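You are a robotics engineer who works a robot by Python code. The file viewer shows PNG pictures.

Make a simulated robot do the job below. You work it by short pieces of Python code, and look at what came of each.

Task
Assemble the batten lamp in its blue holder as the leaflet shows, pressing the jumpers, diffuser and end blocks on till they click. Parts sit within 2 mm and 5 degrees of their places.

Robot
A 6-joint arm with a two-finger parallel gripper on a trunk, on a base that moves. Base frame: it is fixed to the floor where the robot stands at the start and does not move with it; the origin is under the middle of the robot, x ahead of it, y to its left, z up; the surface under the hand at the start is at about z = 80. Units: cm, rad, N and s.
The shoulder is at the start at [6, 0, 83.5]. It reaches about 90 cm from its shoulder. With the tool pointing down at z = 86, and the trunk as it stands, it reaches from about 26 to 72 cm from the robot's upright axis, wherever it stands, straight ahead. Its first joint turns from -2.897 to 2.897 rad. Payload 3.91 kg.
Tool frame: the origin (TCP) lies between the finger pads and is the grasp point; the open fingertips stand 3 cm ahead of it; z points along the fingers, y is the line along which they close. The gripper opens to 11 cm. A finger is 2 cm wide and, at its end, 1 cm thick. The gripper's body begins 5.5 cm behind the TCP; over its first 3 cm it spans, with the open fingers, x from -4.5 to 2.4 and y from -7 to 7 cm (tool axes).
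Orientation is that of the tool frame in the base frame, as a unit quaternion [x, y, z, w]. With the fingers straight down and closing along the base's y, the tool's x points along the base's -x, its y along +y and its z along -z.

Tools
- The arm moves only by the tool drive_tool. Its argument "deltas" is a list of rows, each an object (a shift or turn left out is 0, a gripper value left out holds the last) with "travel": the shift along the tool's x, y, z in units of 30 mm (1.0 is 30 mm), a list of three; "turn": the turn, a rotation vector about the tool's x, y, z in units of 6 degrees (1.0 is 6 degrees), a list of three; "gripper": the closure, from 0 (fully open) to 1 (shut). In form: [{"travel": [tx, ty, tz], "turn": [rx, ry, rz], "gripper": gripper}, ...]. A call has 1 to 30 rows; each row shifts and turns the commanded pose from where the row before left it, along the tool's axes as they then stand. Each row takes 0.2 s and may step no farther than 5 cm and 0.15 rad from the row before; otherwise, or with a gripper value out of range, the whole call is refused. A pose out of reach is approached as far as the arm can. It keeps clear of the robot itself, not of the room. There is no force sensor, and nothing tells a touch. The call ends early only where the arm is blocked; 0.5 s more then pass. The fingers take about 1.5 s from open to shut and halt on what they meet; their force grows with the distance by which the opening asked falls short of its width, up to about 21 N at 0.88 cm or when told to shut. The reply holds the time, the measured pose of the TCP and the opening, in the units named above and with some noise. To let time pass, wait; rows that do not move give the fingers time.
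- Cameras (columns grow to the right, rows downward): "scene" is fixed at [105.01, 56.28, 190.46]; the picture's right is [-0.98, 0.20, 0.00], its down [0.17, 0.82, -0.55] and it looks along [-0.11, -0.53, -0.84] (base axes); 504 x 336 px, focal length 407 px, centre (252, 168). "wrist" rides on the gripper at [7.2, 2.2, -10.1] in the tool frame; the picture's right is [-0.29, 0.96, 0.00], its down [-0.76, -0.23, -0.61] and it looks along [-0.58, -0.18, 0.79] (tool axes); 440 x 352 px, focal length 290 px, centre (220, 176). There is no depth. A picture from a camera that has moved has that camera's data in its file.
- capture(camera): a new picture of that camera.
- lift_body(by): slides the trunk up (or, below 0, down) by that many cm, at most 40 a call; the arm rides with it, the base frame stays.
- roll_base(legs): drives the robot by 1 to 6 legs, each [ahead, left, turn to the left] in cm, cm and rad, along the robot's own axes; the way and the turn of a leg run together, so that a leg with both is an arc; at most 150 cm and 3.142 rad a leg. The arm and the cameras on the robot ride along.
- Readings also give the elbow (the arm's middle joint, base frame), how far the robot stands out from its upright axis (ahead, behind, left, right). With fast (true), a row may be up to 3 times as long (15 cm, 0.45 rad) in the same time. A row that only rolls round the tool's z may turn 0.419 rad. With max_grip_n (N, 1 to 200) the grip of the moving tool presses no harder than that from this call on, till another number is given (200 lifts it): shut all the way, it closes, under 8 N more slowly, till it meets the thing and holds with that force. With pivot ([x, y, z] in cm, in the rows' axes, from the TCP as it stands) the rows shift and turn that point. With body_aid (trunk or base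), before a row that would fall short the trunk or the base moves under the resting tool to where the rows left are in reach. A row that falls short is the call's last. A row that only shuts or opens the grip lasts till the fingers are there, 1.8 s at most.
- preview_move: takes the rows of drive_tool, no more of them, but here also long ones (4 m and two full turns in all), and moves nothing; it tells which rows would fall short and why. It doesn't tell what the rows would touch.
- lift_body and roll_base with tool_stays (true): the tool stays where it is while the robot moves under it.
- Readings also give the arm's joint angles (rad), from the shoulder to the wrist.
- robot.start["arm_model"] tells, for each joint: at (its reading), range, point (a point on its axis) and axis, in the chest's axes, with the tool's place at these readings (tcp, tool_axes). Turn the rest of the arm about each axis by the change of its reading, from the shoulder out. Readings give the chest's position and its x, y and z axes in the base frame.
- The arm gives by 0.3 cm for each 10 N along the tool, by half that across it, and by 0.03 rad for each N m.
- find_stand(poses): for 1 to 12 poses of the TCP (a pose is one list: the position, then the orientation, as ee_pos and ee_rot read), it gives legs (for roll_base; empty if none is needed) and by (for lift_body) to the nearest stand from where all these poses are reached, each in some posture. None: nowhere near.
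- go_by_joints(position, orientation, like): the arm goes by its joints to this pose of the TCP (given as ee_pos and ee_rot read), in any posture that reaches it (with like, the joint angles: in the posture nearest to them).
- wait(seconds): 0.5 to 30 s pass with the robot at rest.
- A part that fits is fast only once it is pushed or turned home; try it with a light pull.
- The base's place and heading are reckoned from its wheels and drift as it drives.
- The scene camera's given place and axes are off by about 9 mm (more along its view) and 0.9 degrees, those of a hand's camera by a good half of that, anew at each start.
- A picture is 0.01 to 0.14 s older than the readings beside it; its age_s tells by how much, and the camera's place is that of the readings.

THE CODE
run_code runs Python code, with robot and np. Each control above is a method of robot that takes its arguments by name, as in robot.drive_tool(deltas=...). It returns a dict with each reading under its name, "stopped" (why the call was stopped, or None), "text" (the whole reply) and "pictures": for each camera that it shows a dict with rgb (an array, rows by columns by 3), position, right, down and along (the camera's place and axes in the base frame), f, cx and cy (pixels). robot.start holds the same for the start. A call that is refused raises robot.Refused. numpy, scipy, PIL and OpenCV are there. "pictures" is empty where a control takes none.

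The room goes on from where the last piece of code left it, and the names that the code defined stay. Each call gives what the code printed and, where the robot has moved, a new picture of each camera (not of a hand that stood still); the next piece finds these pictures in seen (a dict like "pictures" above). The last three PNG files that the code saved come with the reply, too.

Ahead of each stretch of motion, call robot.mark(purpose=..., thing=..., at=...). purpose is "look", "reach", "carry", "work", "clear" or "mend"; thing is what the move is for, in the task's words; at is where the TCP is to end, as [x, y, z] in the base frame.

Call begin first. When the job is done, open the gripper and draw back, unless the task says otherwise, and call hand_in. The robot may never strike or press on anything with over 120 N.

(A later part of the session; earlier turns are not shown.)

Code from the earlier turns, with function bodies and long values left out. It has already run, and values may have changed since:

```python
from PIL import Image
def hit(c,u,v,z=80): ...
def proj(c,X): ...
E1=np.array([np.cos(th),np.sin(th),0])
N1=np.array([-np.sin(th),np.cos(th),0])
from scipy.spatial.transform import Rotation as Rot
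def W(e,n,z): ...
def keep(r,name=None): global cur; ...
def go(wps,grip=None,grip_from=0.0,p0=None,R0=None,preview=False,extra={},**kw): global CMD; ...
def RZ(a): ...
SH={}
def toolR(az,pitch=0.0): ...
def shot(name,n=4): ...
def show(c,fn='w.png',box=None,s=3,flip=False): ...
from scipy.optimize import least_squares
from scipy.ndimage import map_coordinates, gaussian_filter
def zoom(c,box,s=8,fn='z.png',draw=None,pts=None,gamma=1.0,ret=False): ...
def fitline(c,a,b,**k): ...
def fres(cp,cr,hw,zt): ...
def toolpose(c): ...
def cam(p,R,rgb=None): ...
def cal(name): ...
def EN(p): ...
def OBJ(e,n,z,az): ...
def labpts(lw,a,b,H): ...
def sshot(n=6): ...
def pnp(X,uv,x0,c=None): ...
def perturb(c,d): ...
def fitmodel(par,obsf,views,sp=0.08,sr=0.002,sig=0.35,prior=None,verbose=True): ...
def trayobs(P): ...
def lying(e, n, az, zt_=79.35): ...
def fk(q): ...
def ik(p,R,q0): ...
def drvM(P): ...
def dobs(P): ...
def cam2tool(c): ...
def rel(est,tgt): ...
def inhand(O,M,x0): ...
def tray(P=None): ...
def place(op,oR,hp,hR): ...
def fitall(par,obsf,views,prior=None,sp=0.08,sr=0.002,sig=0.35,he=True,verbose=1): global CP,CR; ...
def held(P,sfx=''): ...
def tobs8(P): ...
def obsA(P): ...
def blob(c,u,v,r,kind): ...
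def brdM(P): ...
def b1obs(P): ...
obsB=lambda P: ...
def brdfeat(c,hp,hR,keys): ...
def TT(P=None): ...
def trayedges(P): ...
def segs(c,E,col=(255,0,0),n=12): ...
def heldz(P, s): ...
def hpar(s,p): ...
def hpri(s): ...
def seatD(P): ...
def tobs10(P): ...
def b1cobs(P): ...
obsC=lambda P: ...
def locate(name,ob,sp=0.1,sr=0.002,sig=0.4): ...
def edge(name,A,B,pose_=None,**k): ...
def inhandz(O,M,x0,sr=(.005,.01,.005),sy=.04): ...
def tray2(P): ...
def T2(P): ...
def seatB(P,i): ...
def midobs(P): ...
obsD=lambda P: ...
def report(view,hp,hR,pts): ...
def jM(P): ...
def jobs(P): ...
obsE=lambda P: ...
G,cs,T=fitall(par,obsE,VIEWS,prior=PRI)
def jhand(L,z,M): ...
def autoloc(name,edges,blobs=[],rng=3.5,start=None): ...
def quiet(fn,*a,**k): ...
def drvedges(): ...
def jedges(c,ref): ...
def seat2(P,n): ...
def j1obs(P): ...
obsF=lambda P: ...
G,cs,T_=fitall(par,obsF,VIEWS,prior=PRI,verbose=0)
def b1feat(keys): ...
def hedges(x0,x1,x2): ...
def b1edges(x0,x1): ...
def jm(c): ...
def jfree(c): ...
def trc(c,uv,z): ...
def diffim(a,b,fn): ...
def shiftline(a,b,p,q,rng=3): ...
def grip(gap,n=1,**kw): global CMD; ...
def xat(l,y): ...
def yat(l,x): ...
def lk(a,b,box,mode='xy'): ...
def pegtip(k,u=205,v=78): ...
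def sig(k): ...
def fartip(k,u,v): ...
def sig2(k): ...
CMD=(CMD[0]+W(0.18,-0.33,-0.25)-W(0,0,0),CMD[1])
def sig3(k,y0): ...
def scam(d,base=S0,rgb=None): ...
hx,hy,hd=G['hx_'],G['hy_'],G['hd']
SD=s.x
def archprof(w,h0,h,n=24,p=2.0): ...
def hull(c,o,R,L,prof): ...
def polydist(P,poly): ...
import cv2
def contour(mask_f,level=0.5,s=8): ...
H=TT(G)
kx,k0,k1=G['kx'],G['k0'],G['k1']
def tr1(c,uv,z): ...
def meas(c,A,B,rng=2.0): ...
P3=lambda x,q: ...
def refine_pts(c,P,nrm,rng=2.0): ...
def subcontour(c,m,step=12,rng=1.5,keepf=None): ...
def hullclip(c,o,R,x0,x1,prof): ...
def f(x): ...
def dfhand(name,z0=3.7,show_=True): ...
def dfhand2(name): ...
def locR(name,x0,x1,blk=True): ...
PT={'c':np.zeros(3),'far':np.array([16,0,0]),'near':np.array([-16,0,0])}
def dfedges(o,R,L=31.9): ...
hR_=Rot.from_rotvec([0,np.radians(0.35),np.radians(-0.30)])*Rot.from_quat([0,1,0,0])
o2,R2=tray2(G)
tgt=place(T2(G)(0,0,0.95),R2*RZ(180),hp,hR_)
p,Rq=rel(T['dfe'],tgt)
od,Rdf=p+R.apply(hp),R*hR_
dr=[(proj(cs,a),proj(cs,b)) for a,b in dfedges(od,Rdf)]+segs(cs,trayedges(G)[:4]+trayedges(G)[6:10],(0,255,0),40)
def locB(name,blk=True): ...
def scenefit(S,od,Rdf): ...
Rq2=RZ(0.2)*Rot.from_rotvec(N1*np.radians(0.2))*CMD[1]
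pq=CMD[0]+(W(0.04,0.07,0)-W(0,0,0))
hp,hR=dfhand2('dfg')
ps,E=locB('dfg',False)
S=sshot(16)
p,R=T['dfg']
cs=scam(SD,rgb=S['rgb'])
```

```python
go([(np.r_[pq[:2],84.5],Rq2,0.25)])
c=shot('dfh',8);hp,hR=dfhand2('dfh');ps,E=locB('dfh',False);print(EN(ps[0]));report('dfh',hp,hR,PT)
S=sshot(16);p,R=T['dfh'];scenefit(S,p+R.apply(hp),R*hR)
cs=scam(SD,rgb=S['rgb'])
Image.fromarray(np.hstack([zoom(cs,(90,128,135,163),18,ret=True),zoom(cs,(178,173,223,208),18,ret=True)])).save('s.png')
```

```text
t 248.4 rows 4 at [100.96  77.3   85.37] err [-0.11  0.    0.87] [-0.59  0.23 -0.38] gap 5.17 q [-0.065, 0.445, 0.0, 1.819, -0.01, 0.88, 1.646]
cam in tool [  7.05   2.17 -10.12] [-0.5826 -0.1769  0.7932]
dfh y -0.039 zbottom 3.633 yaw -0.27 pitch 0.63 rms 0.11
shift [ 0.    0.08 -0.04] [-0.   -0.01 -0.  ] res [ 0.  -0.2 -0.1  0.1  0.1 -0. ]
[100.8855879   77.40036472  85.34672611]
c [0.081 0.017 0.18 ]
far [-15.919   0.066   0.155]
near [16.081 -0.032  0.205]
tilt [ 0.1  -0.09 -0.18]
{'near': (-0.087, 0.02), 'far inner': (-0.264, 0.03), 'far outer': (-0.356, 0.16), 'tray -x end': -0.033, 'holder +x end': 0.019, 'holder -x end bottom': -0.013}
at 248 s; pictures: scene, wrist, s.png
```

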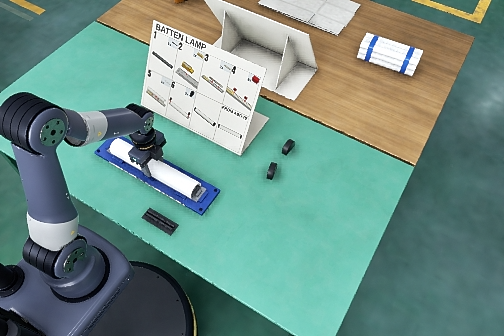

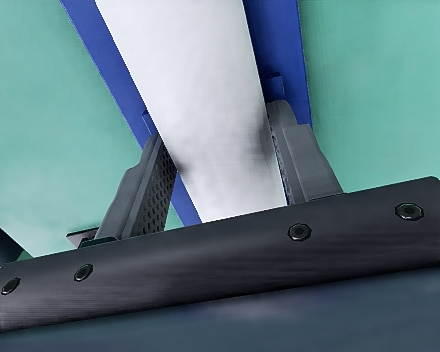

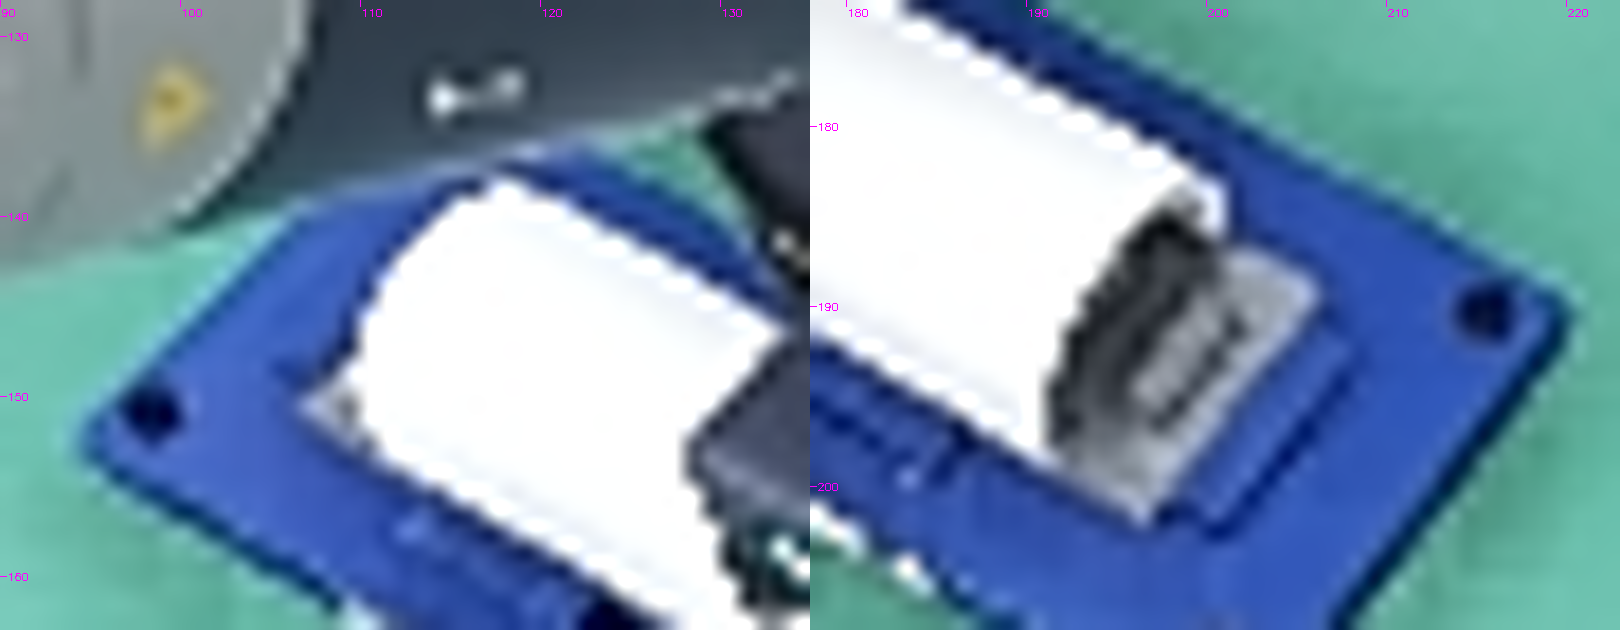

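```python
go([(np.r_[pq[:2],84.2],Rq2,0.25)])
c=shot('dfi',8);hp,hR=dfhand2('dfi');ps,E=locB('dfi',False);print(EN(ps[0]));report('dfi',hp,hR,PT)
S2=sshot(16);p,R=T['dfi'];scenefit(S2,p+R.apply(hp),R*hR)
SH['_a']=S;SH['_b']=S2
print('scene shift of diffuser ends',lk('_a','_b',(106,138,118,152)),lk('_a','_b',(188,182,198,197)))
for a,b in (('dfg','dfh'),('dfh','dfi')): print(a,b,'holderL',lk(a,b,((68,10),(125,115),5),'x'),'holderR',lk(a,b,((296,10),(309,115),5),'x'),'dfL',lk(a,b,((100,10),(150,115),4),'x'),'dfR',lk(a,b,((245,10),(261,85),4),'x'))
```

```text
t 249.1 rows 3 at [100.96  77.3   85.37] err [-0.11  0.    1.17] [-0.59  0.23 -0.38] gap 5.15 q [-0.065, 0.447, 0.0, 1.819, -0.01, 0.88, 1.646]
cam in tool [  7.05   2.17 -10.12] [-0.5826 -0.1769  0.7932]
dfi y -0.034 zbottom 3.627 yaw -0.30 pitch 0.52 rms 0.11
shift [ 0.    0.07 -0.02] [-0.01 -0.02 -0.03] res [ 0.3 -0.5 -0.1  0.1  0.   0. ]
[100.88556965  77.39326351  85.36557089]
c [0.082 0.005 0.205]
far [-15.918   0.054   0.207]
near [16.082 -0.045  0.204]
tilt [ 0.1   0.   -0.18]
{'near': (-0.09, 0.02), 'far inner': (-0.298, 0.04), 'far outer': (-0.325, 0.1), 'tray -x end': -0.037, 'holder +x end': 0.018, 'holder -x end bottom': -0.012}
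scene shift of diffuser ends [0. 0.] [ 0.01 -0.03]
dfg dfh holderL [-0.77] holderR [1.12] dfL [-0.4] dfR [-0.1]
dfh dfi holderL [0.01] holderR [-0.] dfL [0.09] dfR [0.07]
at 249 s; pictures: scene, wrist
```

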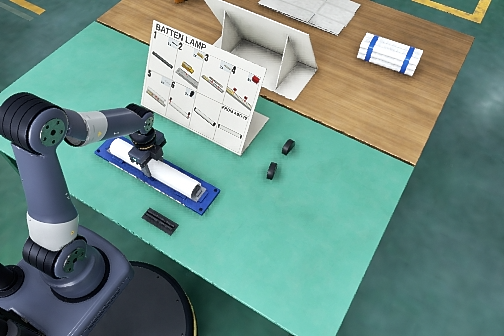

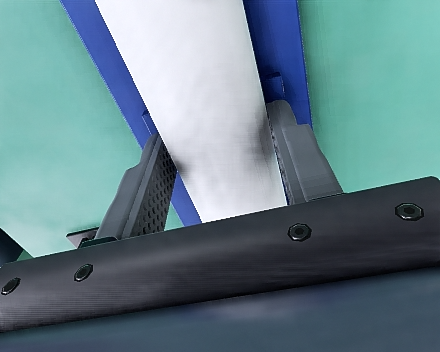

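```python
pe=np.r_[pq[:2],0]+(W(-0.03,-0.03,0)-W(0,0,0))
go([(np.r_[pe[:2],85.2],Rq2,0.5)])
grip(0,max_grip_n=1.3)
c=shot('dfj',8);hp,hR=dfhand2('dfj');ps,E=locB('dfj',False);report('dfj',hp,hR,PT)
go([(np.r_[pe[:2],85.65],Rq2,0.2)])
c=shot('dfk',8);hp,hR=dfhand2('dfk');ps,E=locB('dfk',False);report('dfk',hp,hR,PT)
SH['_c']=sshot(12);print('scene shift of diffuser ends',lk('_b','_c',(106,138,118,152)),lk('_b','_c',(188,182,198,197)))
```

```text
t 250.4 rows 4 at [100.96  77.3   85.38] err [-0.07  0.    0.18] [-0.59  0.23 -0.38] gap 5.15 q [-0.065, 0.442, 0.0, 1.822, -0.01, 0.88, 1.646]
gap 5.2 [100.95  77.31  85.38] None
cam in tool [  7.03   2.24 -10.09] [-0.5815 -0.1756  0.7944]
dfj y -0.031 zbottom 3.632 yaw -0.05 pitch 0.60 rms 0.11
shift [-0.    0.11 -0.02] [ 0.   -0.01 -0.02] res [ 0.1 -0.3 -0.   0.1  0.1 -0.1]
c [0.061 0.012 0.189]
far [-15.939   0.052   0.175]
near [16.061 -0.027  0.202]
tilt [ 0.14 -0.05 -0.14]
t 252.0 rows 4 at [100.98  77.44  85.61] err [ 0.04  0.09 -0.04] [-0.49  0.19 -0.06] gap 5.21 q [-0.063, 0.435, 0.0, 1.819, -0.01, 0.89, 1.639]
cam in tool [  6.9    2.28 -10.17] [-0.5824 -0.1769  0.7934]
dfk y -0.036 zbottom 3.908 yaw -0.14 pitch 0.63 rms 0.11
shift [ 0.    0.03 -0.02] [ 0.   -0.    0.01] res [-0.  -0.  -0.   0.1  0.  -0. ]
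c [0.015 0.059 0.189]
far [-15.985   0.067   0.179]
near [16.015  0.051  0.199]
tilt [ 0.17 -0.04 -0.03]
scene shift of diffuser ends [-0.08  0.09] [ 0.03 -0.  ]
at 252 s; pictures: scene, wrist
```

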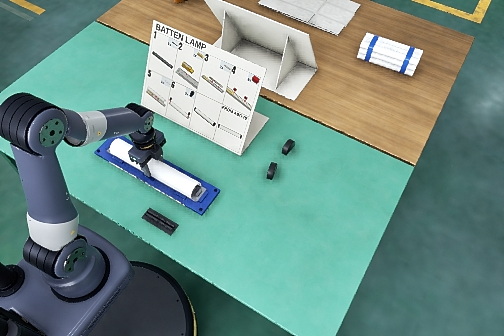

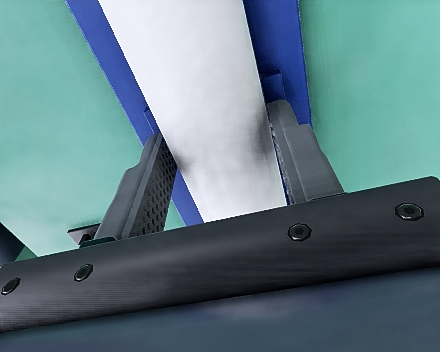

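```python
S=sshot(16);cs=scam(SD,rgb=S['rgb']);im=S['rgb'].astype(float)
BK={}
for nm,box,x0 in (('B2',(263,159,280,183),[69.3,58,-15]),('B1',(279,136,298,158),[69.4,46.5,-2])):
    m=np.zeros(im.shape[:2]);g=im[box[1]:box[3],box[0]:box[2],1];m[box[1]:box[3],box[0]:box[2]]=(185-g)/(185-50)
    C=contour(m)[::4]
    def f(x):
        o,R=OBJ(x[0],x[1],G['zt'],x[2]);return np.concatenate([polydist(C,hull(cs,o,R,x[3],archprof(x[4],x[5]-x[4]/2,x[5])))/0.3,[(x[3]-2)/.3,(x[4]-5.4)/.3,(x[5]-3.9)/.3]])
    s=least_squares(f,x0+[2,5.4,3.9],loss='soft_l1');print(nm,s.x.round(2),np.std(s.fun[:-3])*.3);BK[nm]=s.x
dr=[]
for x in BK.values():
    o,R=OBJ(x[0],x[1],G['zt'],x[2]);hl=hull(cs,o,R,x[3],archprof(x[4],x[5]-x[4]/2,x[5]));dr+=[(hl[i-1],hl[i]) for i in range(len(hl))]
zoom(cs,(225,55,310,190),9,'a.png',draw=dr,gamma=0.8)
for q,z in (((241.3,154.8),79.8),((269,118.5),79.8)): print(EN(hit(cs,*q,z)).round(1))
for z in (102,104,106,108): print(z,EN(hit(cs,265.8,68.5,z)).round(1))
print({k:v for k,v in robot.start['arm_model'].items()} if False else cur['trunk travel left (down, up)'])
```

```text
B2 [68.41 59.23  3.16  1.68  3.42  6.11] 0.5561864496268684
B1 [68.74 47.89 -9.42  1.71  4.71  4.43] 0.2255125915005752
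[81.  57.5 79.8]
[80.9 39.5 79.8]
102 [ 83.1  39.3 102. ]
104 [ 82.1  41.1 104. ]
106 [ 81.1  43.  106. ]
108 [ 80.1  44.8 108. ]
[-39.5, 19.5]
at 252 s; pictures: a.png
```

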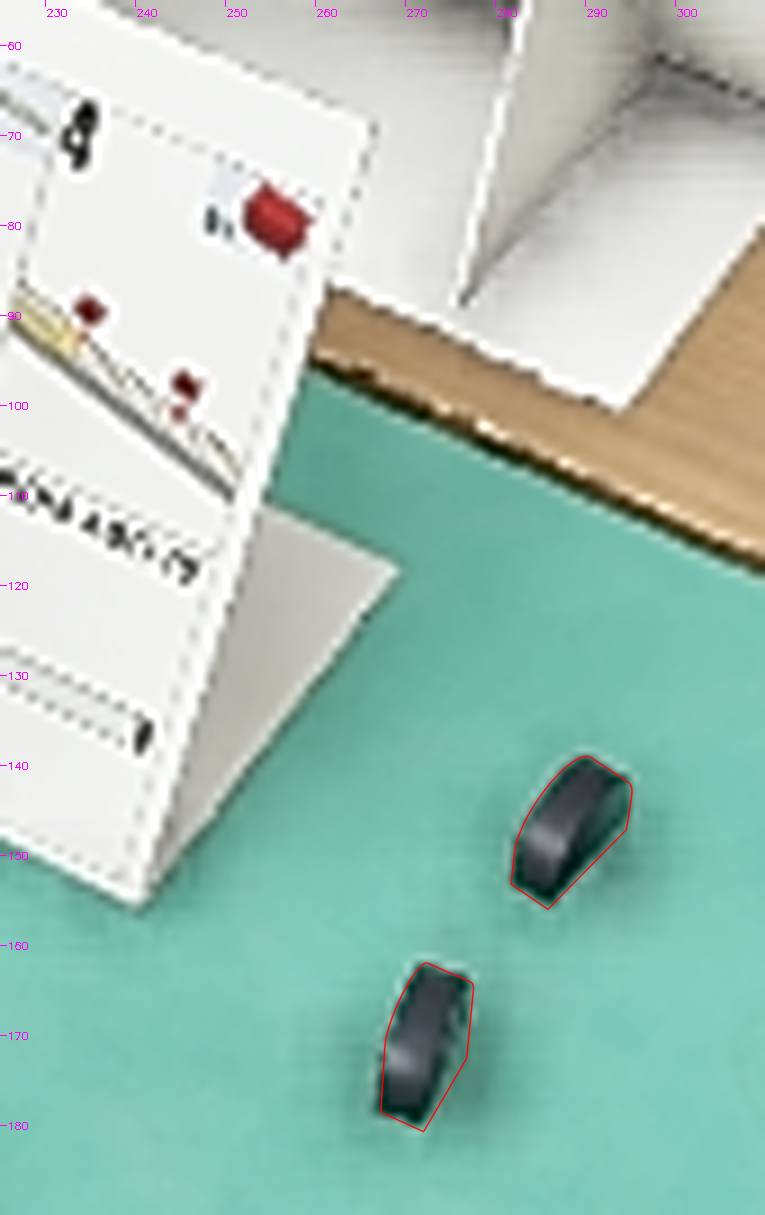

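```python
ims=[]
for k in ['stand','drv1','drv2','drv3','drv4','drv5','drv6','drv7']:
    c=cal(k);im=c['rgb'][:250].copy()
    for X in (W(69,58.5,82),W(69,47,82)):
        q=proj(c,X)
        if (X-c['position'])@c['along']>0: cv2.circle(im,(int(q[0]),int(q[1])),25,(255,0,0),1)
    cv2.putText(im,k,(5,20),0,0.7,(255,0,255),2);ims.append(im)
Image.fromarray(cv2.resize(np.vstack([np.hstack(ims[i:i+2]) for i in range(0,8,2)]),None,fx=1.6,fy=1.6,interpolation=cv2.INTER_CUBIC)).save('a.png')
```

```text
at 252 s; pictures: a.png
```

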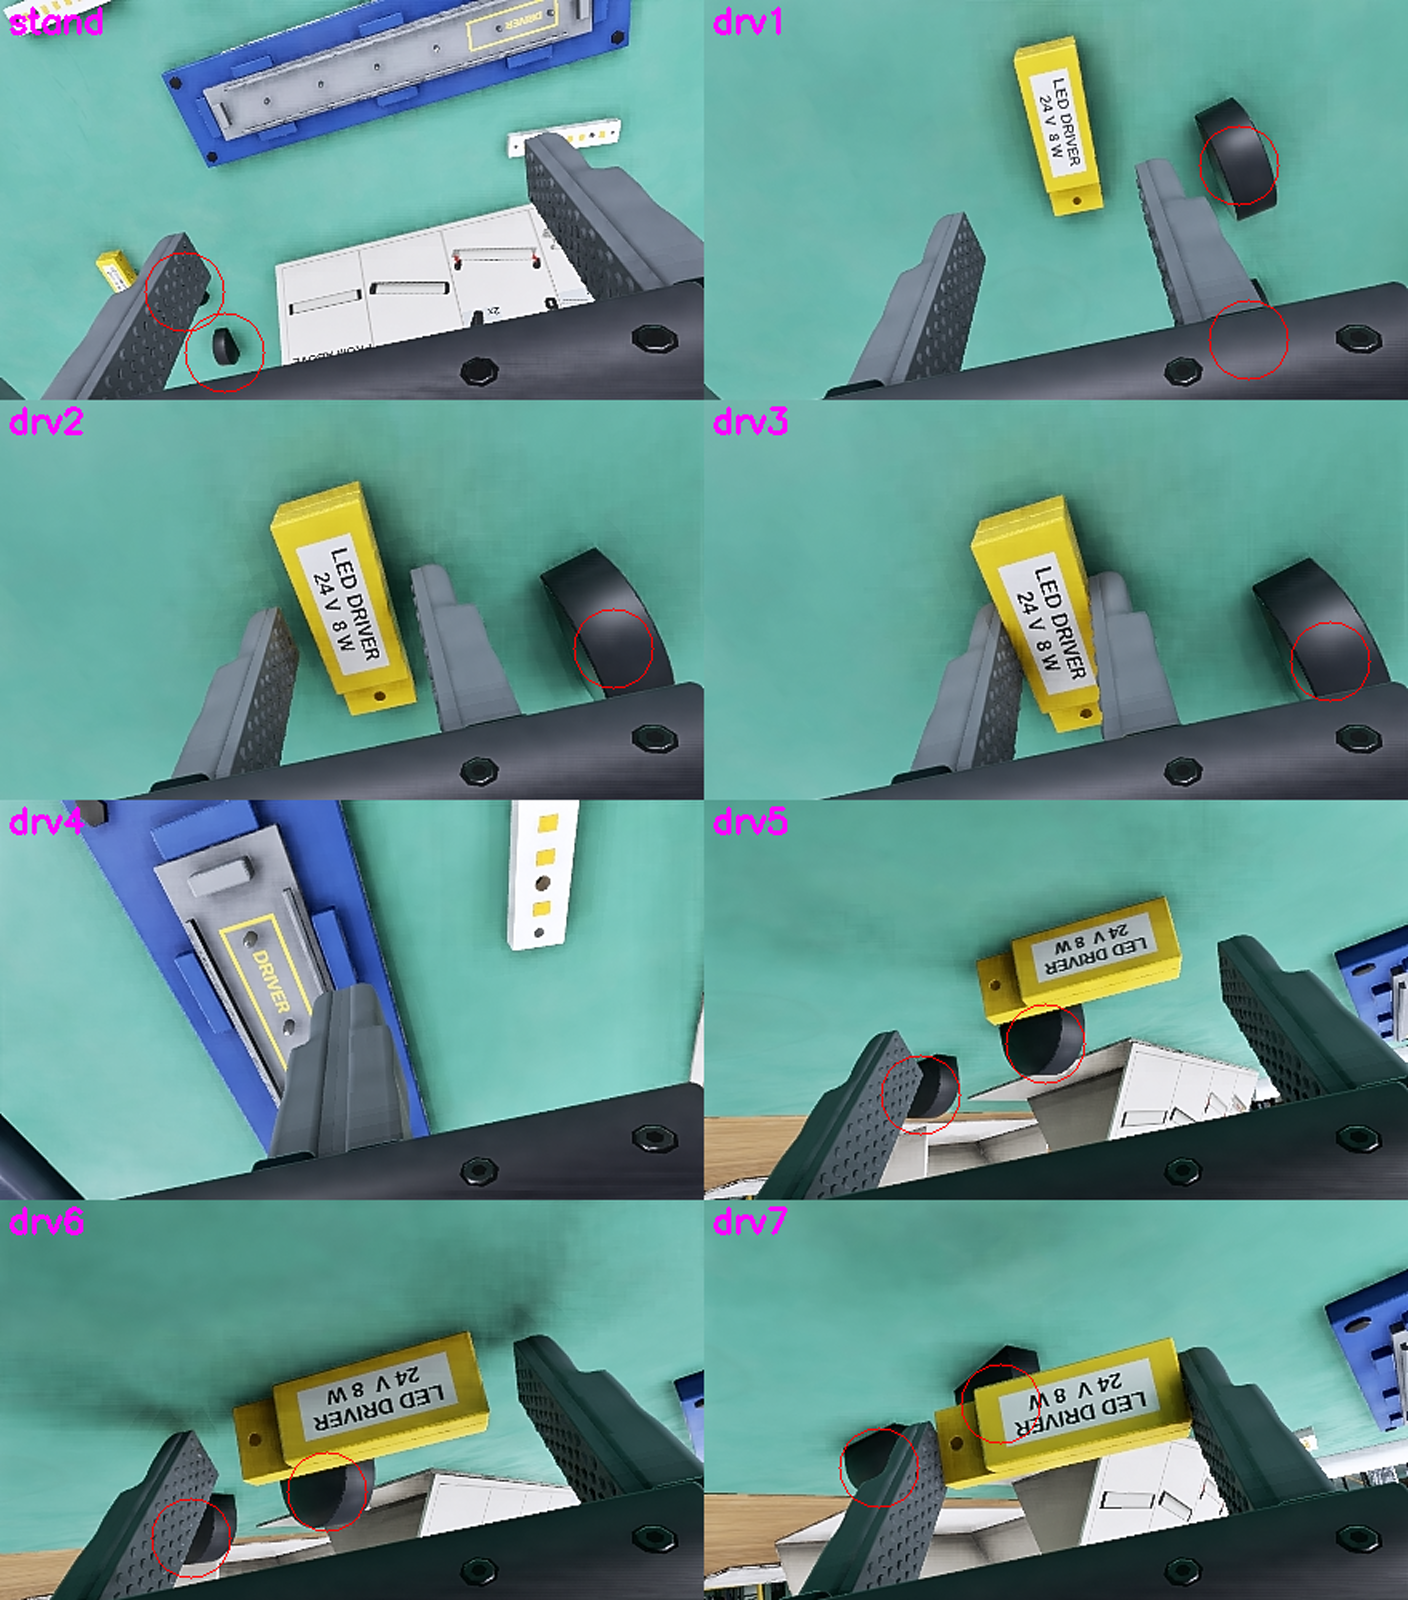

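```python
Image.fromarray(np.hstack([zoom(cal('drv1'),(295,50,375,150),8,ret=True,gamma=0.6),zoom(cal('drv2'),(330,85,440,185),8,ret=True,gamma=0.6)])).save('a.png')
Image.fromarray(np.hstack([zoom(cal('drv5'),(110,115,250,210),6,ret=True,gamma=0.6),zoom(cal('drv7'),(80,80,220,175),6,ret=True,gamma=0.6)])).save('b.png')
def blkmask(c,box,thr=None):
    im=c['rgb'].astype(float);m=np.zeros(im.shape[:2]);sub=im[box[1]:box[3],box[0]:box[2]]
    m[box[1]:box[3],box[0]:box[2]]=np.clip(1-(sub[...,1]-thr[0])/(thr[1]-thr[0]),0,1);return m
print(SH['drv1']['rgb'][100,305:322],SH['drv2']['rgb'][150,345:362])
```

```text
[[ 58 114 101]
 [ 54 108  97]
 [ 52 104  92]
 [ 49  99  88]
 [ 42  90  79]
 [ 40  86  75]
 [ 39  83  73]
 [ 39  82  73]
 [ 36  78  69]
 [ 37  77  68]
 [ 37  72  64]
 [ 18  47  40]
 [ 33  56  51]
 [ 36  56  52]
 [ 35  53  49]
 [ 49  62  61]
 [ 25  34  36]] [[31 67 60]
 [28 63 56]
 [29 64 56]
 [26 61 54]
 [25 59 52]
 [22 56 48]
 [22 55 47]
 [21 52 45]
 [17 47 40]
 [18 46 40]
 [20 49 42]
 [25 53 46]
 [23 50 44]
 [22 46 40]
 [23 45 40]
 [25 44 40]
 [30 45 43]]
at 252 s; pictures: a.png, b.png
```

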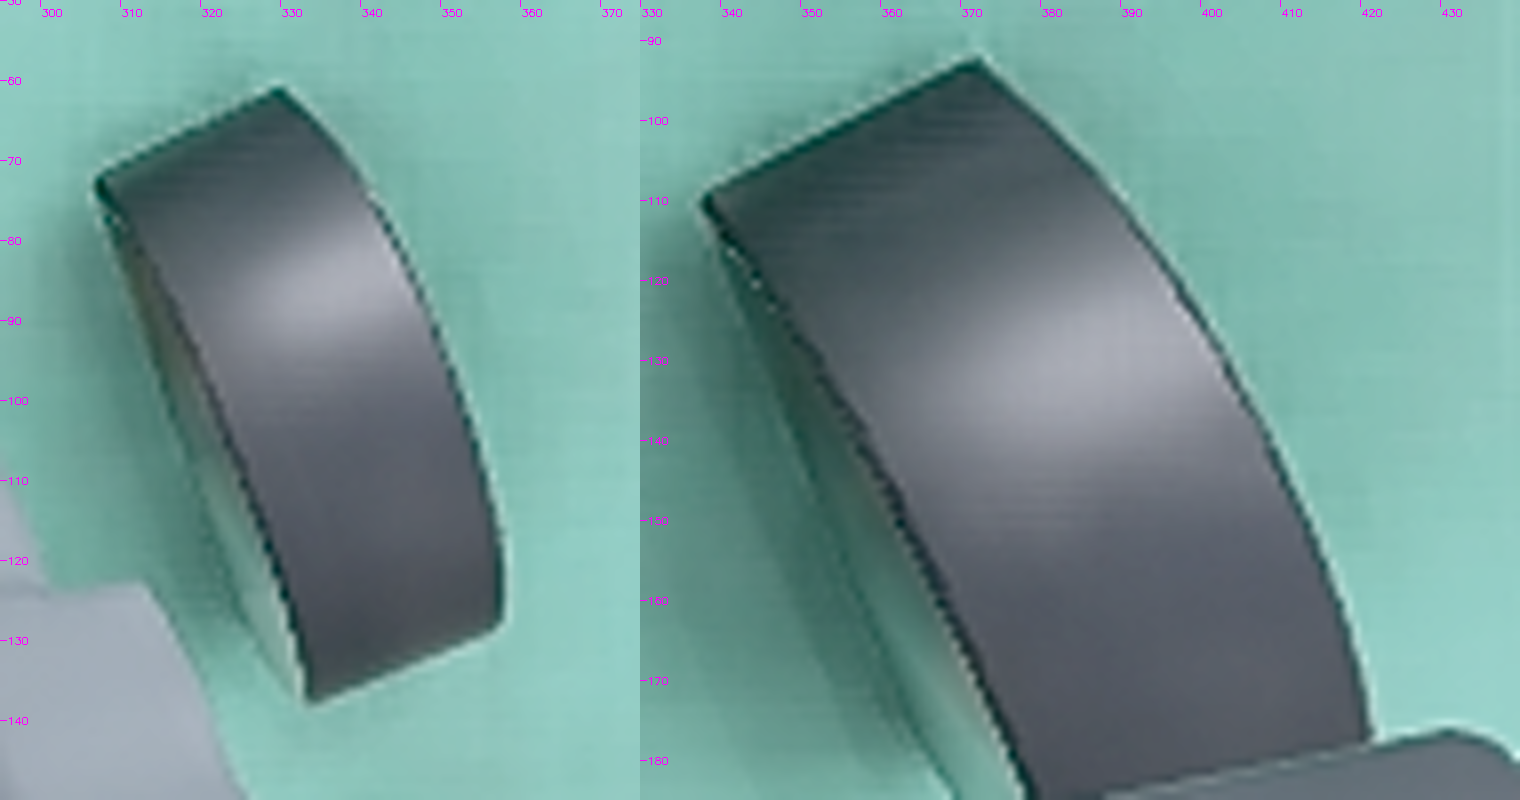

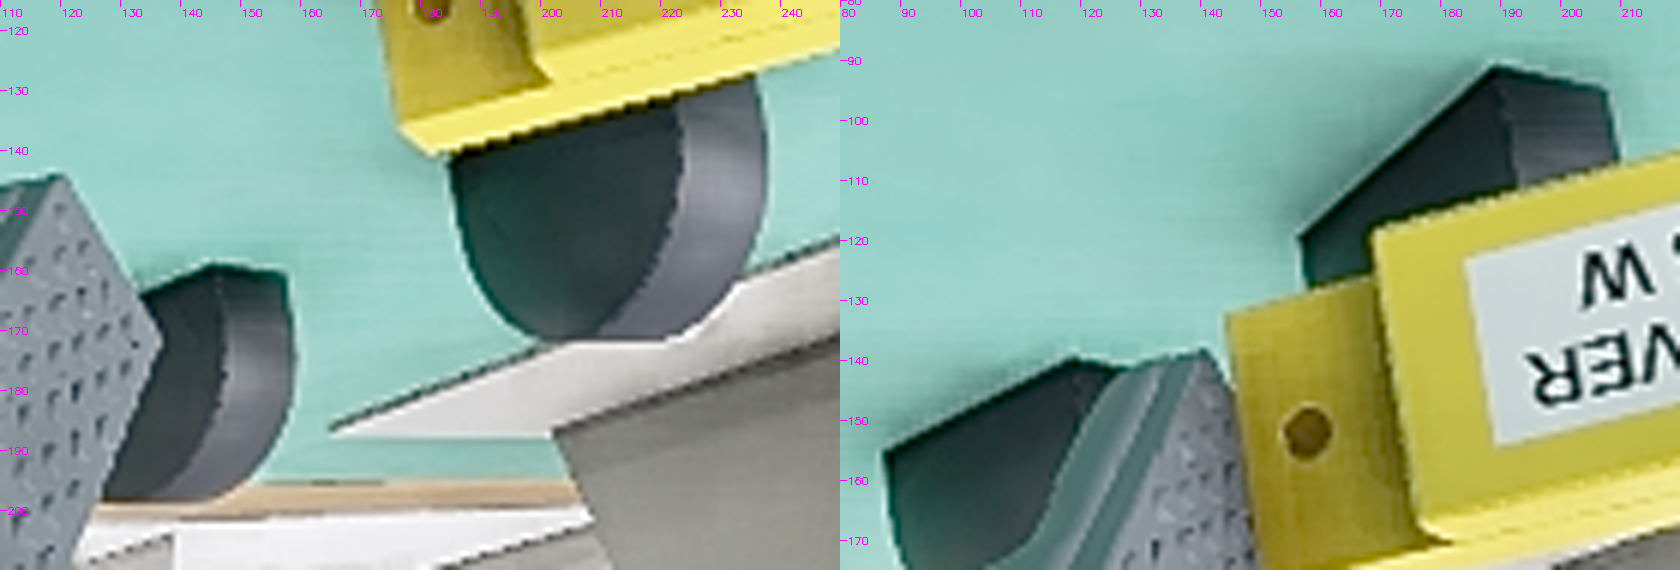

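```python
def camT(k): return cam(*T[k],SH[k]['rgb']) if k in T else cal(k)
cor={'drv1':[((-1,1),(306.7,72.5)),((1,1),(329.8,60.8))],'drv2':[((-1,1),(337.3,110.2)),((1,1),(372,92.2))],'drv7':[((-1,-1),(156.5,119.7)),((-1,1),(189.5,90.5)),((1,1),(207.8,95))]}
sil={'drv1':[(333.7,138.3),(345,133.6),(357.9,128.3),(341.5,75),(348.5,88),(354,102),(357.7,116)],'drv2':[(388,108),(402,127),(414,151),(421.5,177)],'drv5':[(185,142),(187.5,158),(195,168.5),(205,171.8),(218,171.8),(230,164),(238,148),(236,129)]}
def f(x):
    o,R=OBJ(x[0],x[1],G['zt'],x[2]);pr=archprof(x[4],x[6],x[5],n=48);r=[]
    for k,v in cor.items():
        for (a,b),q in v: r+=list(proj(camT(k),o+R.apply([a*x[3]/2,b*x[4]/2,0]))-q)
    for k,v in sil.items(): r+=list(polydist(np.array(v,float),hull(camT(k),o,R,x[3],pr)))
    return np.r_[np.array(r)/0.7,(x[6]-(x[5]-x[4]/2))/0.2]
s=least_squares(f,[69,58.5,-15,2,5.2,3.8,1.2]);print(s.x.round(2),(s.fun*.7).round(1));BK['B2']=s.x
t_,w_,h_,h0_=s.x[3:]
def f(x):
    o,R=OBJ(x[0],x[1],G['zt'],x[2]);pr=archprof(w_,h0_,h_,n=48);r=[]
    for k,(a,b),q in [('drv7',(-1,-1),(87.3,155.5)),('drv7',(-1,1),(119,139.7)),('drv5',(-1,1),(145.5,158.6)),('drv5',(1,1),(157.5,160.5))]: r+=list(proj(camT(k),o+R.apply([a*t_/2,b*w_/2,0]))-q)
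    r+=list(polydist(np.array([(159.3,176),(155,190),(140,198.6)]),hull(camT('drv5'),o,R,t_,pr)))
    r+=list(2*polydist(np.array([(281.7,152.5),(286,155.5),(294.9,142),(290.2,139),(284.5,143.8),(292,149.5)]),hull(cs,o,R,t_,pr)))
    return r
s=least_squares(f,[69,47,-2]);print(s.x.round(2),np.round(s.fun,1));BK['B1']=s.x
```

```text
[69.18 58.13 12.69  1.79  5.33  3.65  1.23] [ 0.6 -0.2  0.5 -0.2  1.  -0.8 -0.1 -0.4 -0.  -2.5 -1.4 -2.6 -0.8 -3.1
  1.1  0.1  0.3 -0.5 -0.  -0.1 -0.5 -0.5  0.3 -0.1 -0.9 -0.8 -1.4 -1.6
  0.1  0.5  0.8  2.4  2.   0.9]
[69.14 47.28 -5.21] [ 0.2 -2.7 -0.1 -2.9 -0.4 -0.  -0.6 -0.   0.4  0.5  0.3 -0.2  0.9 -0.3
 -1.4 -0.4  2.4]
at 252 s; pictures: none, as the robot has not moved
```

```python
robot.mark(purpose='clear',thing='diffuser',at=list(W(99,77.4,90)))
grip(6.2,max_grip_n=200)
robot.mark(purpose='reach',thing='end block',at=list(W(69.2,58.1,83.6)))
Rb=toolR(192.7)
go([(W(100,77.4,90.5),Rq2,2.6),(W(80,68,92),toolR(188)),(W(69.4,58.15,89.0),Rb,3.5)],grip=1-7.8/11,blend=3)
c=shot('e2a',8);c=cal('e2a')
def blkedges(o,R,t=1.8,w=5.3,h=3.7,h0=1.15):
    pr=archprof(w,h0,h,n=16);P3=lambda x,q:o+R.apply([x,q[0],q[1]])
    return [(P3(x,pr[i-1]),P3(x,pr[i])) for i in range(len(pr)) for x in (-t/2,t/2)]+[(P3(-t/2,pr[i]),P3(t/2,pr[i])) for i in (0,len(pr)-1)]
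o,R=OBJ(BK['B2'][0],BK['B2'][1],G['zt'],BK['B2'][2])
Image.fromarray(np.hstack([zoom(c,(160,50,280,150),7,ret=True,gamma=0.6,draw=d_) for d_ in (None,[(proj(c,a),proj(c,b)) for a,b in blkedges(o,R)])])).save('z.png')
```

```text
gap 6.2 [100.75  77.41  85.8 ] None
t 255.8 rows 13 at [69.02 58.17 88.92] err [-0.27  0.28 -0.08] [-0.33  0.09  0.11] gap 7.81 q [0.489, 1.052, 0.0, 0.625, 0.005, 1.459, 0.852]
cam in tool [  7.06   2.07 -10.2 ] [-0.5823 -0.1754  0.7938]
at 256 s; pictures: scene, wrist, z.png
```

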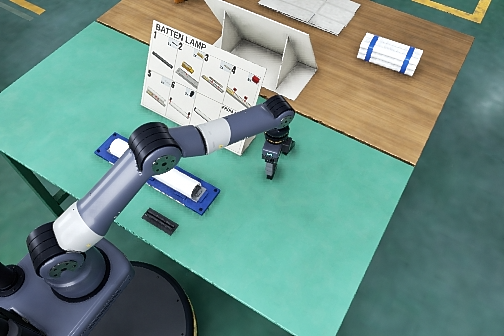

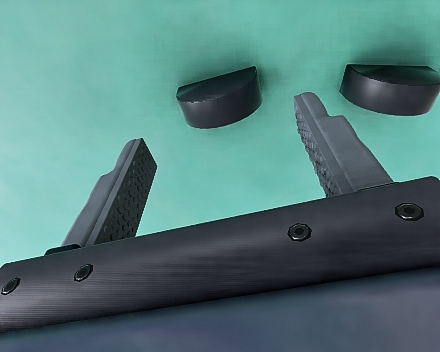

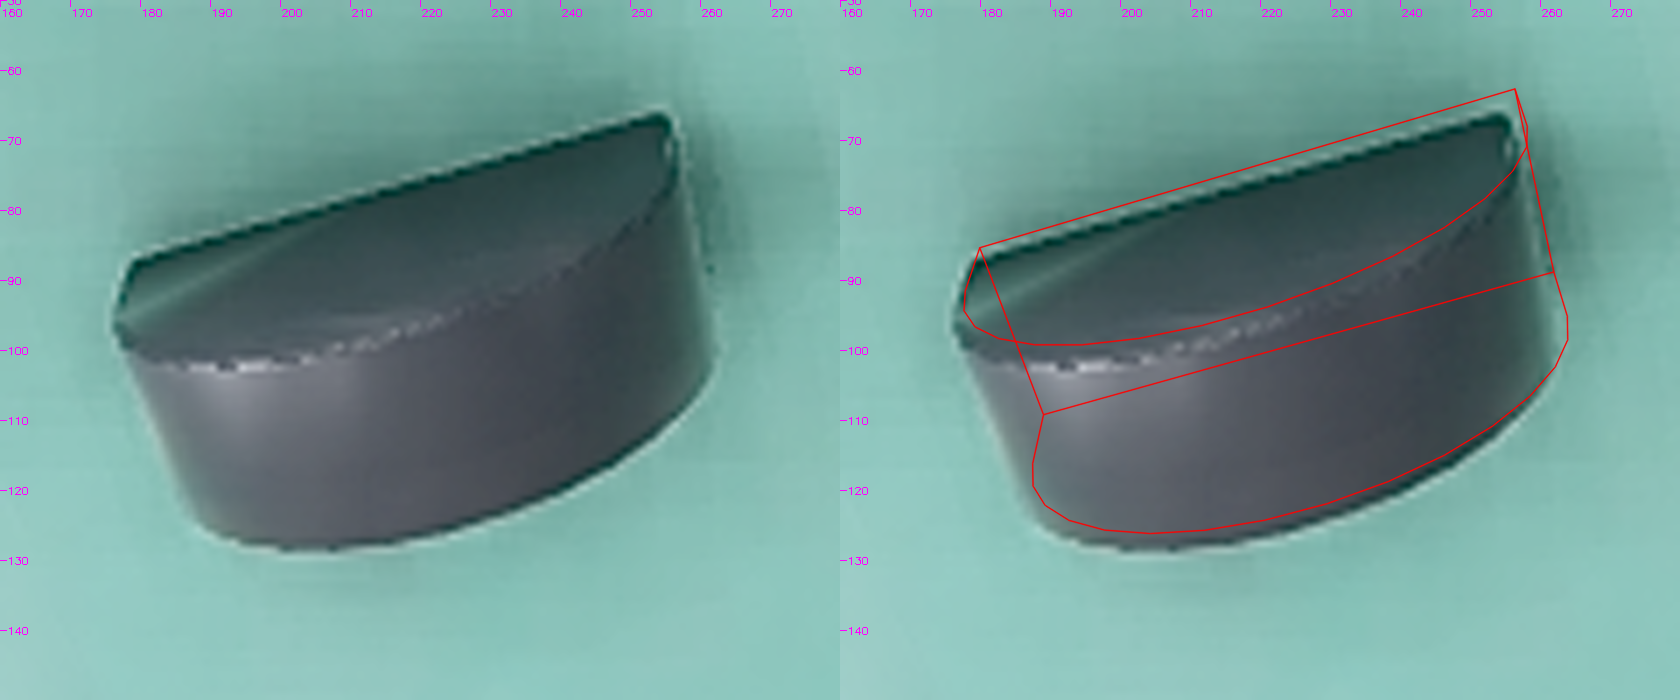

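```python
BD=dict(t=1.8,w=5.2,h=3.8)
def blkhull(c,o,R,D=None):
    D=D or BD;return hull(c,o,R,D['t'],archprof(D['w'],D['h']-D['w']/2,D['h'],n=40))
def hullpts(c,hl,rng,keepf=None,minmag=18,step=1.5):
    P=[];N=[]
    for i in range(len(hl)):
        a,b=hl[i-1],hl[i];Ln=np.linalg.norm(b-a);t=(b-a)/Ln
        for s_ in (np.arange(2,Ln-2,step) if Ln>6 else [Ln/2]): P.append(a+t*s_);N.append([t[1],-t[0]])
    P,N=np.array(P),np.array(N);k=(P[:,0]>3)&(P[:,0]<436)&(P[:,1]>3)
    if keepf: k&=keepf(P)
    out=[];im=c['rgb'].astype(float)
    for q,n in zip(P[k],N[k]):
        e=refine_pts(c,[q],[n],rng)
        if len(e):
            v=[np.array([map_coordinates(im[...,ch],[[e[0][1]+s_*n[1]-.5],[e[0][0]+s_*n[0]-.5]],order=1)[0] for ch in range(3)]) for s_ in (-1,1)]
            if np.linalg.norm(v[0]-v[1])>minmag: out.append(e[0])
    return np.array(out)
def fitblk(c,x0,free=False,keepf=None):
    x=np.r_[x0[:3],BD['t'],BD['w'],BD['h']]
    for rng in (4,2,1.2):
        D=dict(t=x[3],w=x[4],h=x[5]);P=hullpts(c,blkhull(c,*OBJ(x[0],x[1],G['zt'],x[2]),D),rng,keepf,minmag=25)
        sg=0.1 if free else 0.003
        f=lambda x:np.r_[polydist(P,blkhull(c,*OBJ(x[0],x[1],G['zt'],x[2]),dict(t=x[3],w=x[4],h=x[5])))/0.3,(x[3:]-[BD['t'],BD['w'],BD['h']])/sg]
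        s=least_squares(f,x,loss='soft_l1');x=s.x
    print(x.round(2),len(P),np.median(abs(s.fun[:-3]))*.3);return x,P
x2,P=fitblk(c,[69.0,58.2,12.7],True);x2,P2=fitblk(c,[69.0,58.2,12.7]);x1,P1=fitblk(c,BK['B1'])
dr=[]
for x in (x2,x1):
    hl=blkhull(c,*OBJ(x[0],x[1],G['zt'],x[2]));dr+=[(hl[i-1],hl[i]) for i in range(len(hl))]
zoom(c,(165,50,440,140),6,'z.png',draw=dr,gamma=0.7)
print(EN(toolpose(SH['e2a'])[0]))
```

```text
[69.01 58.25 11.83  1.84  5.27  3.7 ] 124 0.07701122638324648
[69.03 58.24 11.81  1.8   5.21  3.8 ] 124 0.0800643661810457
[69.06 47.38 -4.88  1.8   5.2   3.8 ] 117 0.1634952485889582
[68.92987556 58.21224071 88.97131251]
at 256 s; pictures: z.png
```

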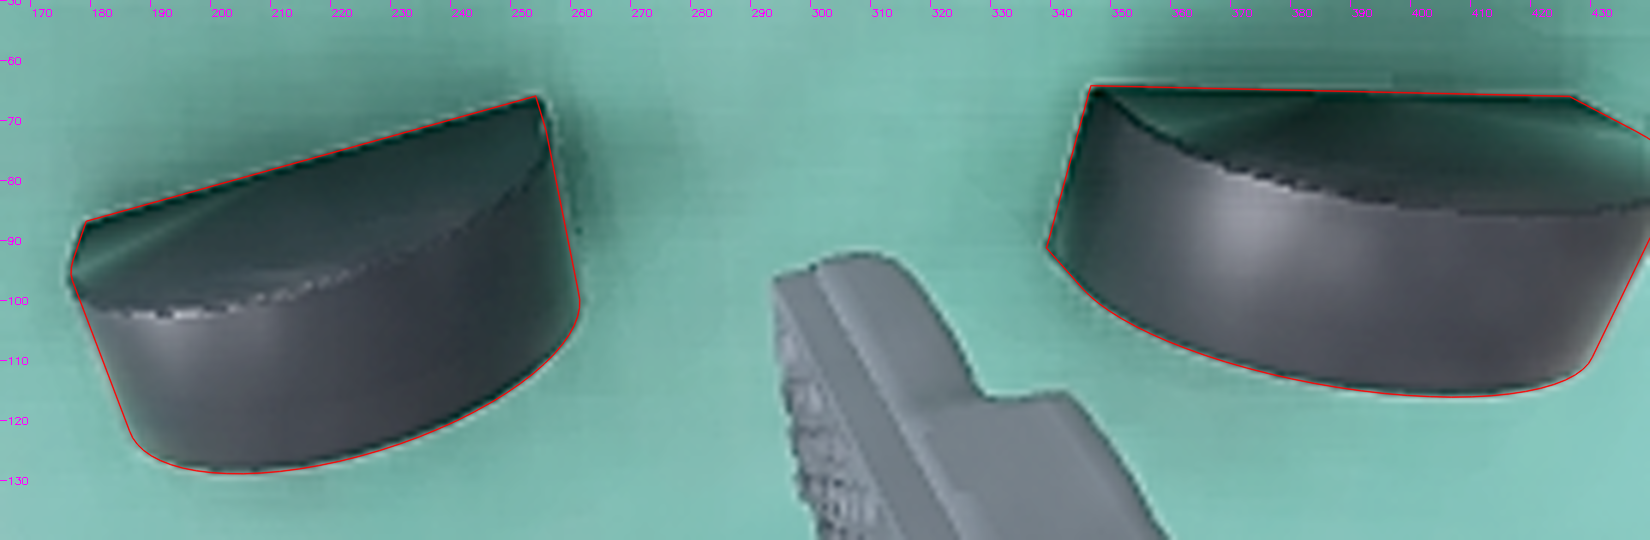

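```python
R0h=Rot.from_quat([0,1,0,0])
ob,Rbk=OBJ(x2[0],x2[1],G['zt'],x2[2]+180)
tgt=place(ob,Rbk,np.array([-0.3,-0.035,3.8]),R0h);p,Rg=rel(toolpose(SH['e2a']),tgt);print(EN(p),EN(tgt[0]),np.degrees((Rg*CMD[1].inv()).as_rotvec()))
p=p+(W(-0.1,0.05,-0.2)-W(0,0,0))
go([(p+[0,0,2.5],Rg,2.0),(p,Rg,1.6)],blend=0.8)
def blkhand(name,x0,keepf=None,fix=True,show_=True):
    """block in the tool frame: x,y,z(bottom),yaw,pitch"""
    ct=cam(np.zeros(3),Rot.identity(),SH[name]['rgb']);x=np.array(x0,float)
    po=lambda x:(x[:3],Rot.from_rotvec([0,x[4],x[3]])*R0h)
    for rng in (5,2,1.2):
        P=hullpts(ct,blkhull(ct,*po(x)),rng,keepf,minmag=25)
        f=lambda y:np.r_[polydist(P,blkhull(ct,*po(y)))/0.3,(y[2]-x0[2])/0.1,y[4]/0.006,(y[1]-x0[1])/(0.02 if fix else 1)]
        s=least_squares(f,x,loss='soft_l1');x=s.x
    print(name,'xyz',x[:3].round(3),'yaw %.2f pitch %.2f'%tuple(np.degrees(x[3:])),len(P),np.median(abs(s.fun[:-3]))*.3)
    hl=blkhull(ct,*po(x))
    if show_: zoom(ct,(130,60,320,200),7,'z.png',draw=[(hl[i-1],hl[i]) for i in range(len(hl))],pts=P,gamma=0.7)
    return po(x)
c=shot('e2b',8);pp,RR=toolpose(c);print(EN(pp));h0=RR.inv().apply(ob-pp);print(h0)
hp,hR=blkhand('e2b',list(h0)+[0,0],fix=False)
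```

```text
[69.80300244 58.20596614 83.60599482] [69.332878   58.26820685 83.57730733] [ 0.34285679 -0.14360221 -0.9584904 ]
t 257.9 rows 5 at [69.5  58.32 83.76] err [-0.1   0.19  0.35] [-0.7   0.13  0.09] gap 7.81 q [0.48, 1.094, 0.0, 0.707, 0.005, 1.337, 0.876]
cam in tool [  7.05   2.32 -10.02] [-0.5841 -0.1766  0.7923]
[69.42209702 58.25288062 83.73425157]
[-0.39182247 -0.08713644  3.95582547]
e2b xyz [-0.327 -0.104  3.647] yaw 0.31 pitch -2.83 148 0.11595815098430684
at 258 s; pictures: scene, wrist, z.png
```

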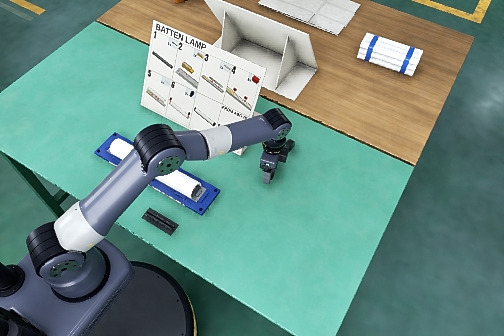

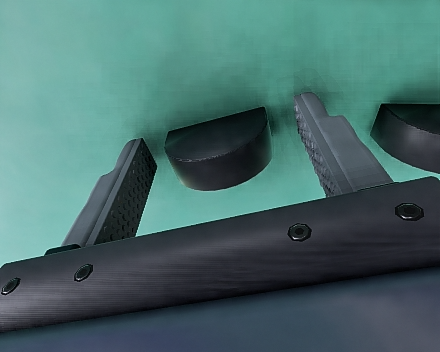

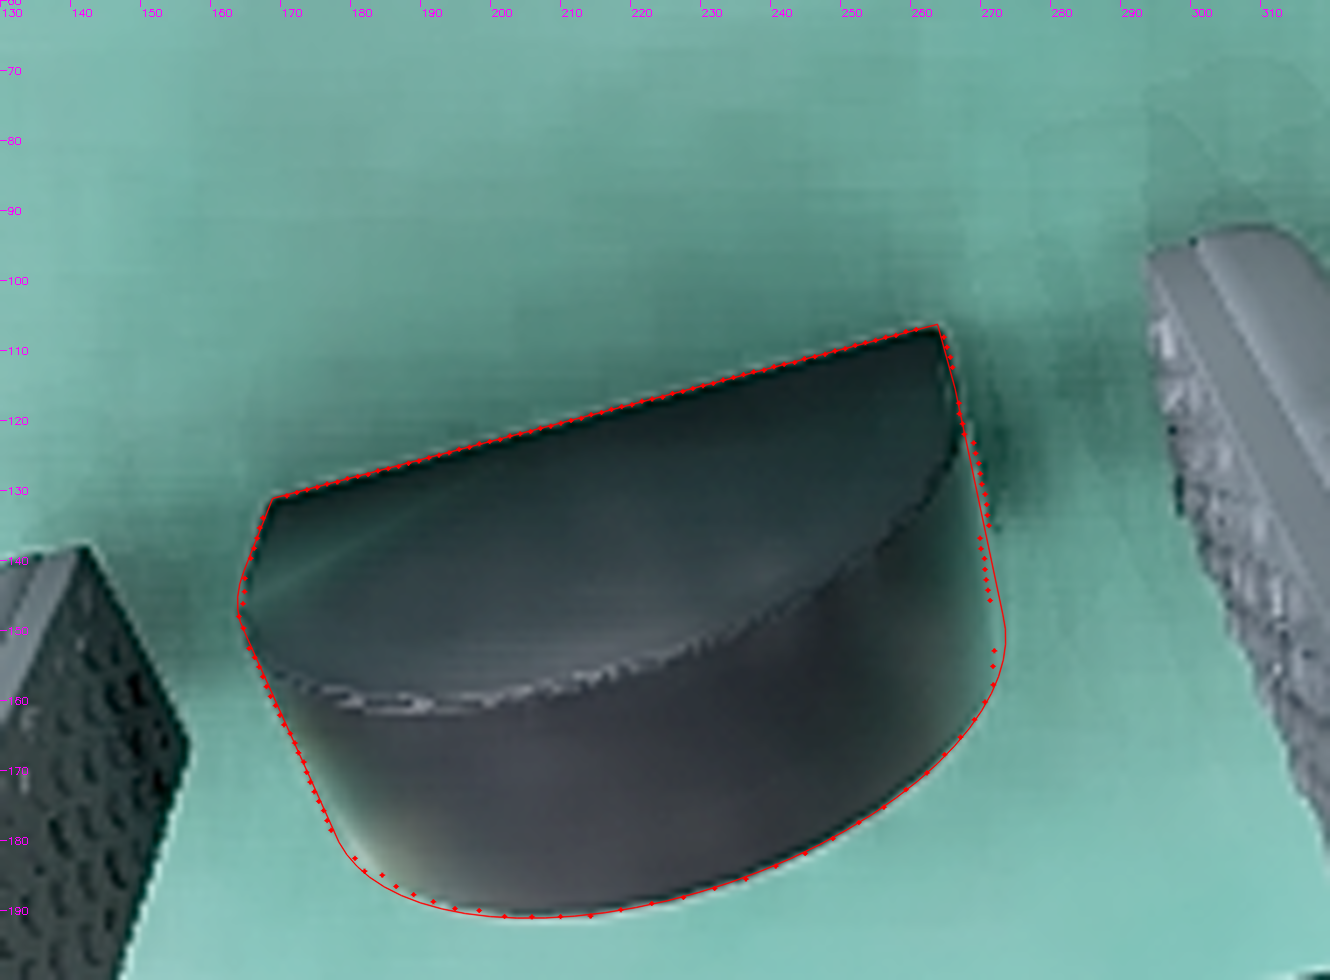

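```python
def blkhull(c,o,R,D=None):
    D=D or BD;return hull(c,o,R,D['t'],archprof(D['w'],D.get('h0',D['h']-D['w']/2),D['h'],n=40))
ct=cam(np.zeros(3),Rot.identity(),SH['e2b']['rgb']);Pb=hullpts(ct,blkhull(ct,hp,hR),1.2,lambda P:~((P[:,0]>267)&(P[:,1]<138)),minmag=25)
Pa=P2[~((P2[:,0]>256)&(P2[:,1]<92))]
nearb=np.array([(180,160.5),(190,161),(200,159.7),(210,157.8),(220,155),(232,150.5),(245,144),(256,136)])
neara=np.array([(186,102),(194,102.3),(204,101),(214,98.6),(226,94.3),(240,88.3),(249,82)])
def polyl(P,L):
    A=L[:-1];D=L[1:]-A;t=np.clip(((P[:,None]-A)*D).sum(-1)/(D*D).sum(-1),0,1);Q=A+t[...,None]*D;d=np.linalg.norm(P[:,None]-Q,axis=-1);i=d.argmin(1);k=np.arange(len(P))
    return d[k,i]*np.sign(np.cross(np.c_[D[i],0*i],np.c_[P-A[i],0*i])[:,2])
def f(x):
    D=dict(t=x[3],w=x[4],h=x[5],h0=x[6]);o,R=OBJ(x[0],x[1],G['zt']+x[7],x[2]);r=[]
    pr=archprof(D['w'],D['h0'],D['h'],n=40)
    for k,P,Nn,d in (('e2a',Pa,neara,np.zeros(3)),('e2b',Pb,nearb,x[8:11])):
        pp,RR=toolpose(SH[k]);c=cam(pp+d,RR);r+=list(polydist(P,blkhull(c,o,R,D))/0.3)
        r+=list(polyl(Nn,proj(c,o+R.apply(np.c_[np.full(len(pr),D['t']/2-0.03),pr[:,0],pr[:,1]-0.03])))/0.4)
    return np.r_[r,x[7]/0.05,x[8:11]/0.06]
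s=least_squares(f,[69.03,58.24,11.8,1.8,5.3,3.7,1.1,0,0,0,0]);print(s.x.round(3),np.std(s.fun)*.3);print(np.sqrt(np.diag(np.linalg.inv(s.jac.T@s.jac))).round(2))
xx=s.x;pp,RR=toolpose(SH['e2b']);print('in tool',RR.inv().apply(W(xx[0],xx[1],G['zt']+xx[7])-pp-xx[8:11]))
```

```text
[ 6.9026e+01  5.8233e+01  1.1622e+01  1.8200e+00  5.2660e+00  3.6850e+00
  1.1950e+00  2.2000e-02 -4.4000e-02 -7.0000e-02 -1.1300e-01] 0.3039927708778721
[0.02 0.   0.06 0.01 0.02 0.02 0.02 0.05 0.01 0.01 0.02]
in tool [-0.39847807 -0.16316306  3.82090147]
at 258 s; pictures: none, as the robot has not moved
```

```python
BD=dict(t=1.82,w=5.25,h=3.69,h0=1.2)
grip(0)
c=shot('e2c',8)
kf=lambda P:(P[:,0]>170)&(P[:,0]<258)
def blkhand(name,x0,keepf=kf,show_=True,sz=0.03):
    ct=cam(np.zeros(3),Rot.identity(),SH[name]['rgb']);x=np.array(x0,float)
    po=lambda x:(x[:3],Rot.from_rotvec([0,x[4],x[3]])*R0h)
    for rng in (5,2,1.2):
        P=hullpts(ct,blkhull(ct,*po(x)),rng,keepf,minmag=20)
        f=lambda y:np.r_[polydist(P,blkhull(ct,*po(y)))/0.5,(y[2]-x0[2])/sz,y[4]/0.01,(y[1]-x0[1])/0.03]
        s=least_squares(f,x,loss='soft_l1');x=s.x
    print(name,'xyz',x[:3].round(3),'yaw %.2f pitch %.2f'%tuple(np.degrees(x[3:])),len(P),np.median(abs(s.fun[:-3]))*.5)
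    hl=blkhull(ct,*po(x))
    if show_: zoom(ct,(130,60,320,200),7,'z.png',draw=[(hl[i-1],hl[i]) for i in range(len(hl))],pts=P,gamma=0.7)
    return po(x)
hp,hR=blkhand('e2c',[-0.4,-0.035,3.82,0,0],sz=0.01)
if 5.05<cur['finger_gap']<5.35:
    robot.mark(purpose='carry',thing='end block',at=list(W(118.1,77.4,85.3)))
    o2,R2=tray2(G);tgt=place(T2(G)(17.25,0,4.6),R2*RZ(180),hp,hR);print(EN(tgt[0]))
    pf=tgt[0]+(W(0.15,-0.1,-0.1)-W(0,0,0))
    go([(CMD[0]+[0,0,4.0],CMD[1],2.0),(W(78,68,92),toolR(188)),(W(110,76.5,92.5),tgt[1]),(pf,tgt[1],3.0)],blend=4)
    c=shot('e2d',8);show(c,'w.png',s=3)
```

```text
gap 5.33 [69.5  58.34 83.75] None
cam in tool [  7.19   2.36 -10.02] [-0.5832 -0.1783  0.7925]
e2c xyz [-0.414 -0.055  3.82 ] yaw -0.03 pitch -0.37 94 0.07112251461068508
[118.40990199  77.33018692  89.95611186]
t 263.3 rows 18 at [118.5   77.29  90.03] err [-0.    0.08  0.17] [-0.34  0.01 -0.07] gap 5.33 q [-0.492, 0.461, 0.0, 1.614, 0.009, 1.058, 2.053]
cam in tool [  7.29   2.17 -10.1 ] [-0.5825 -0.1746  0.7939]
at 263 s; pictures: scene, wrist, z.png, w.png
```

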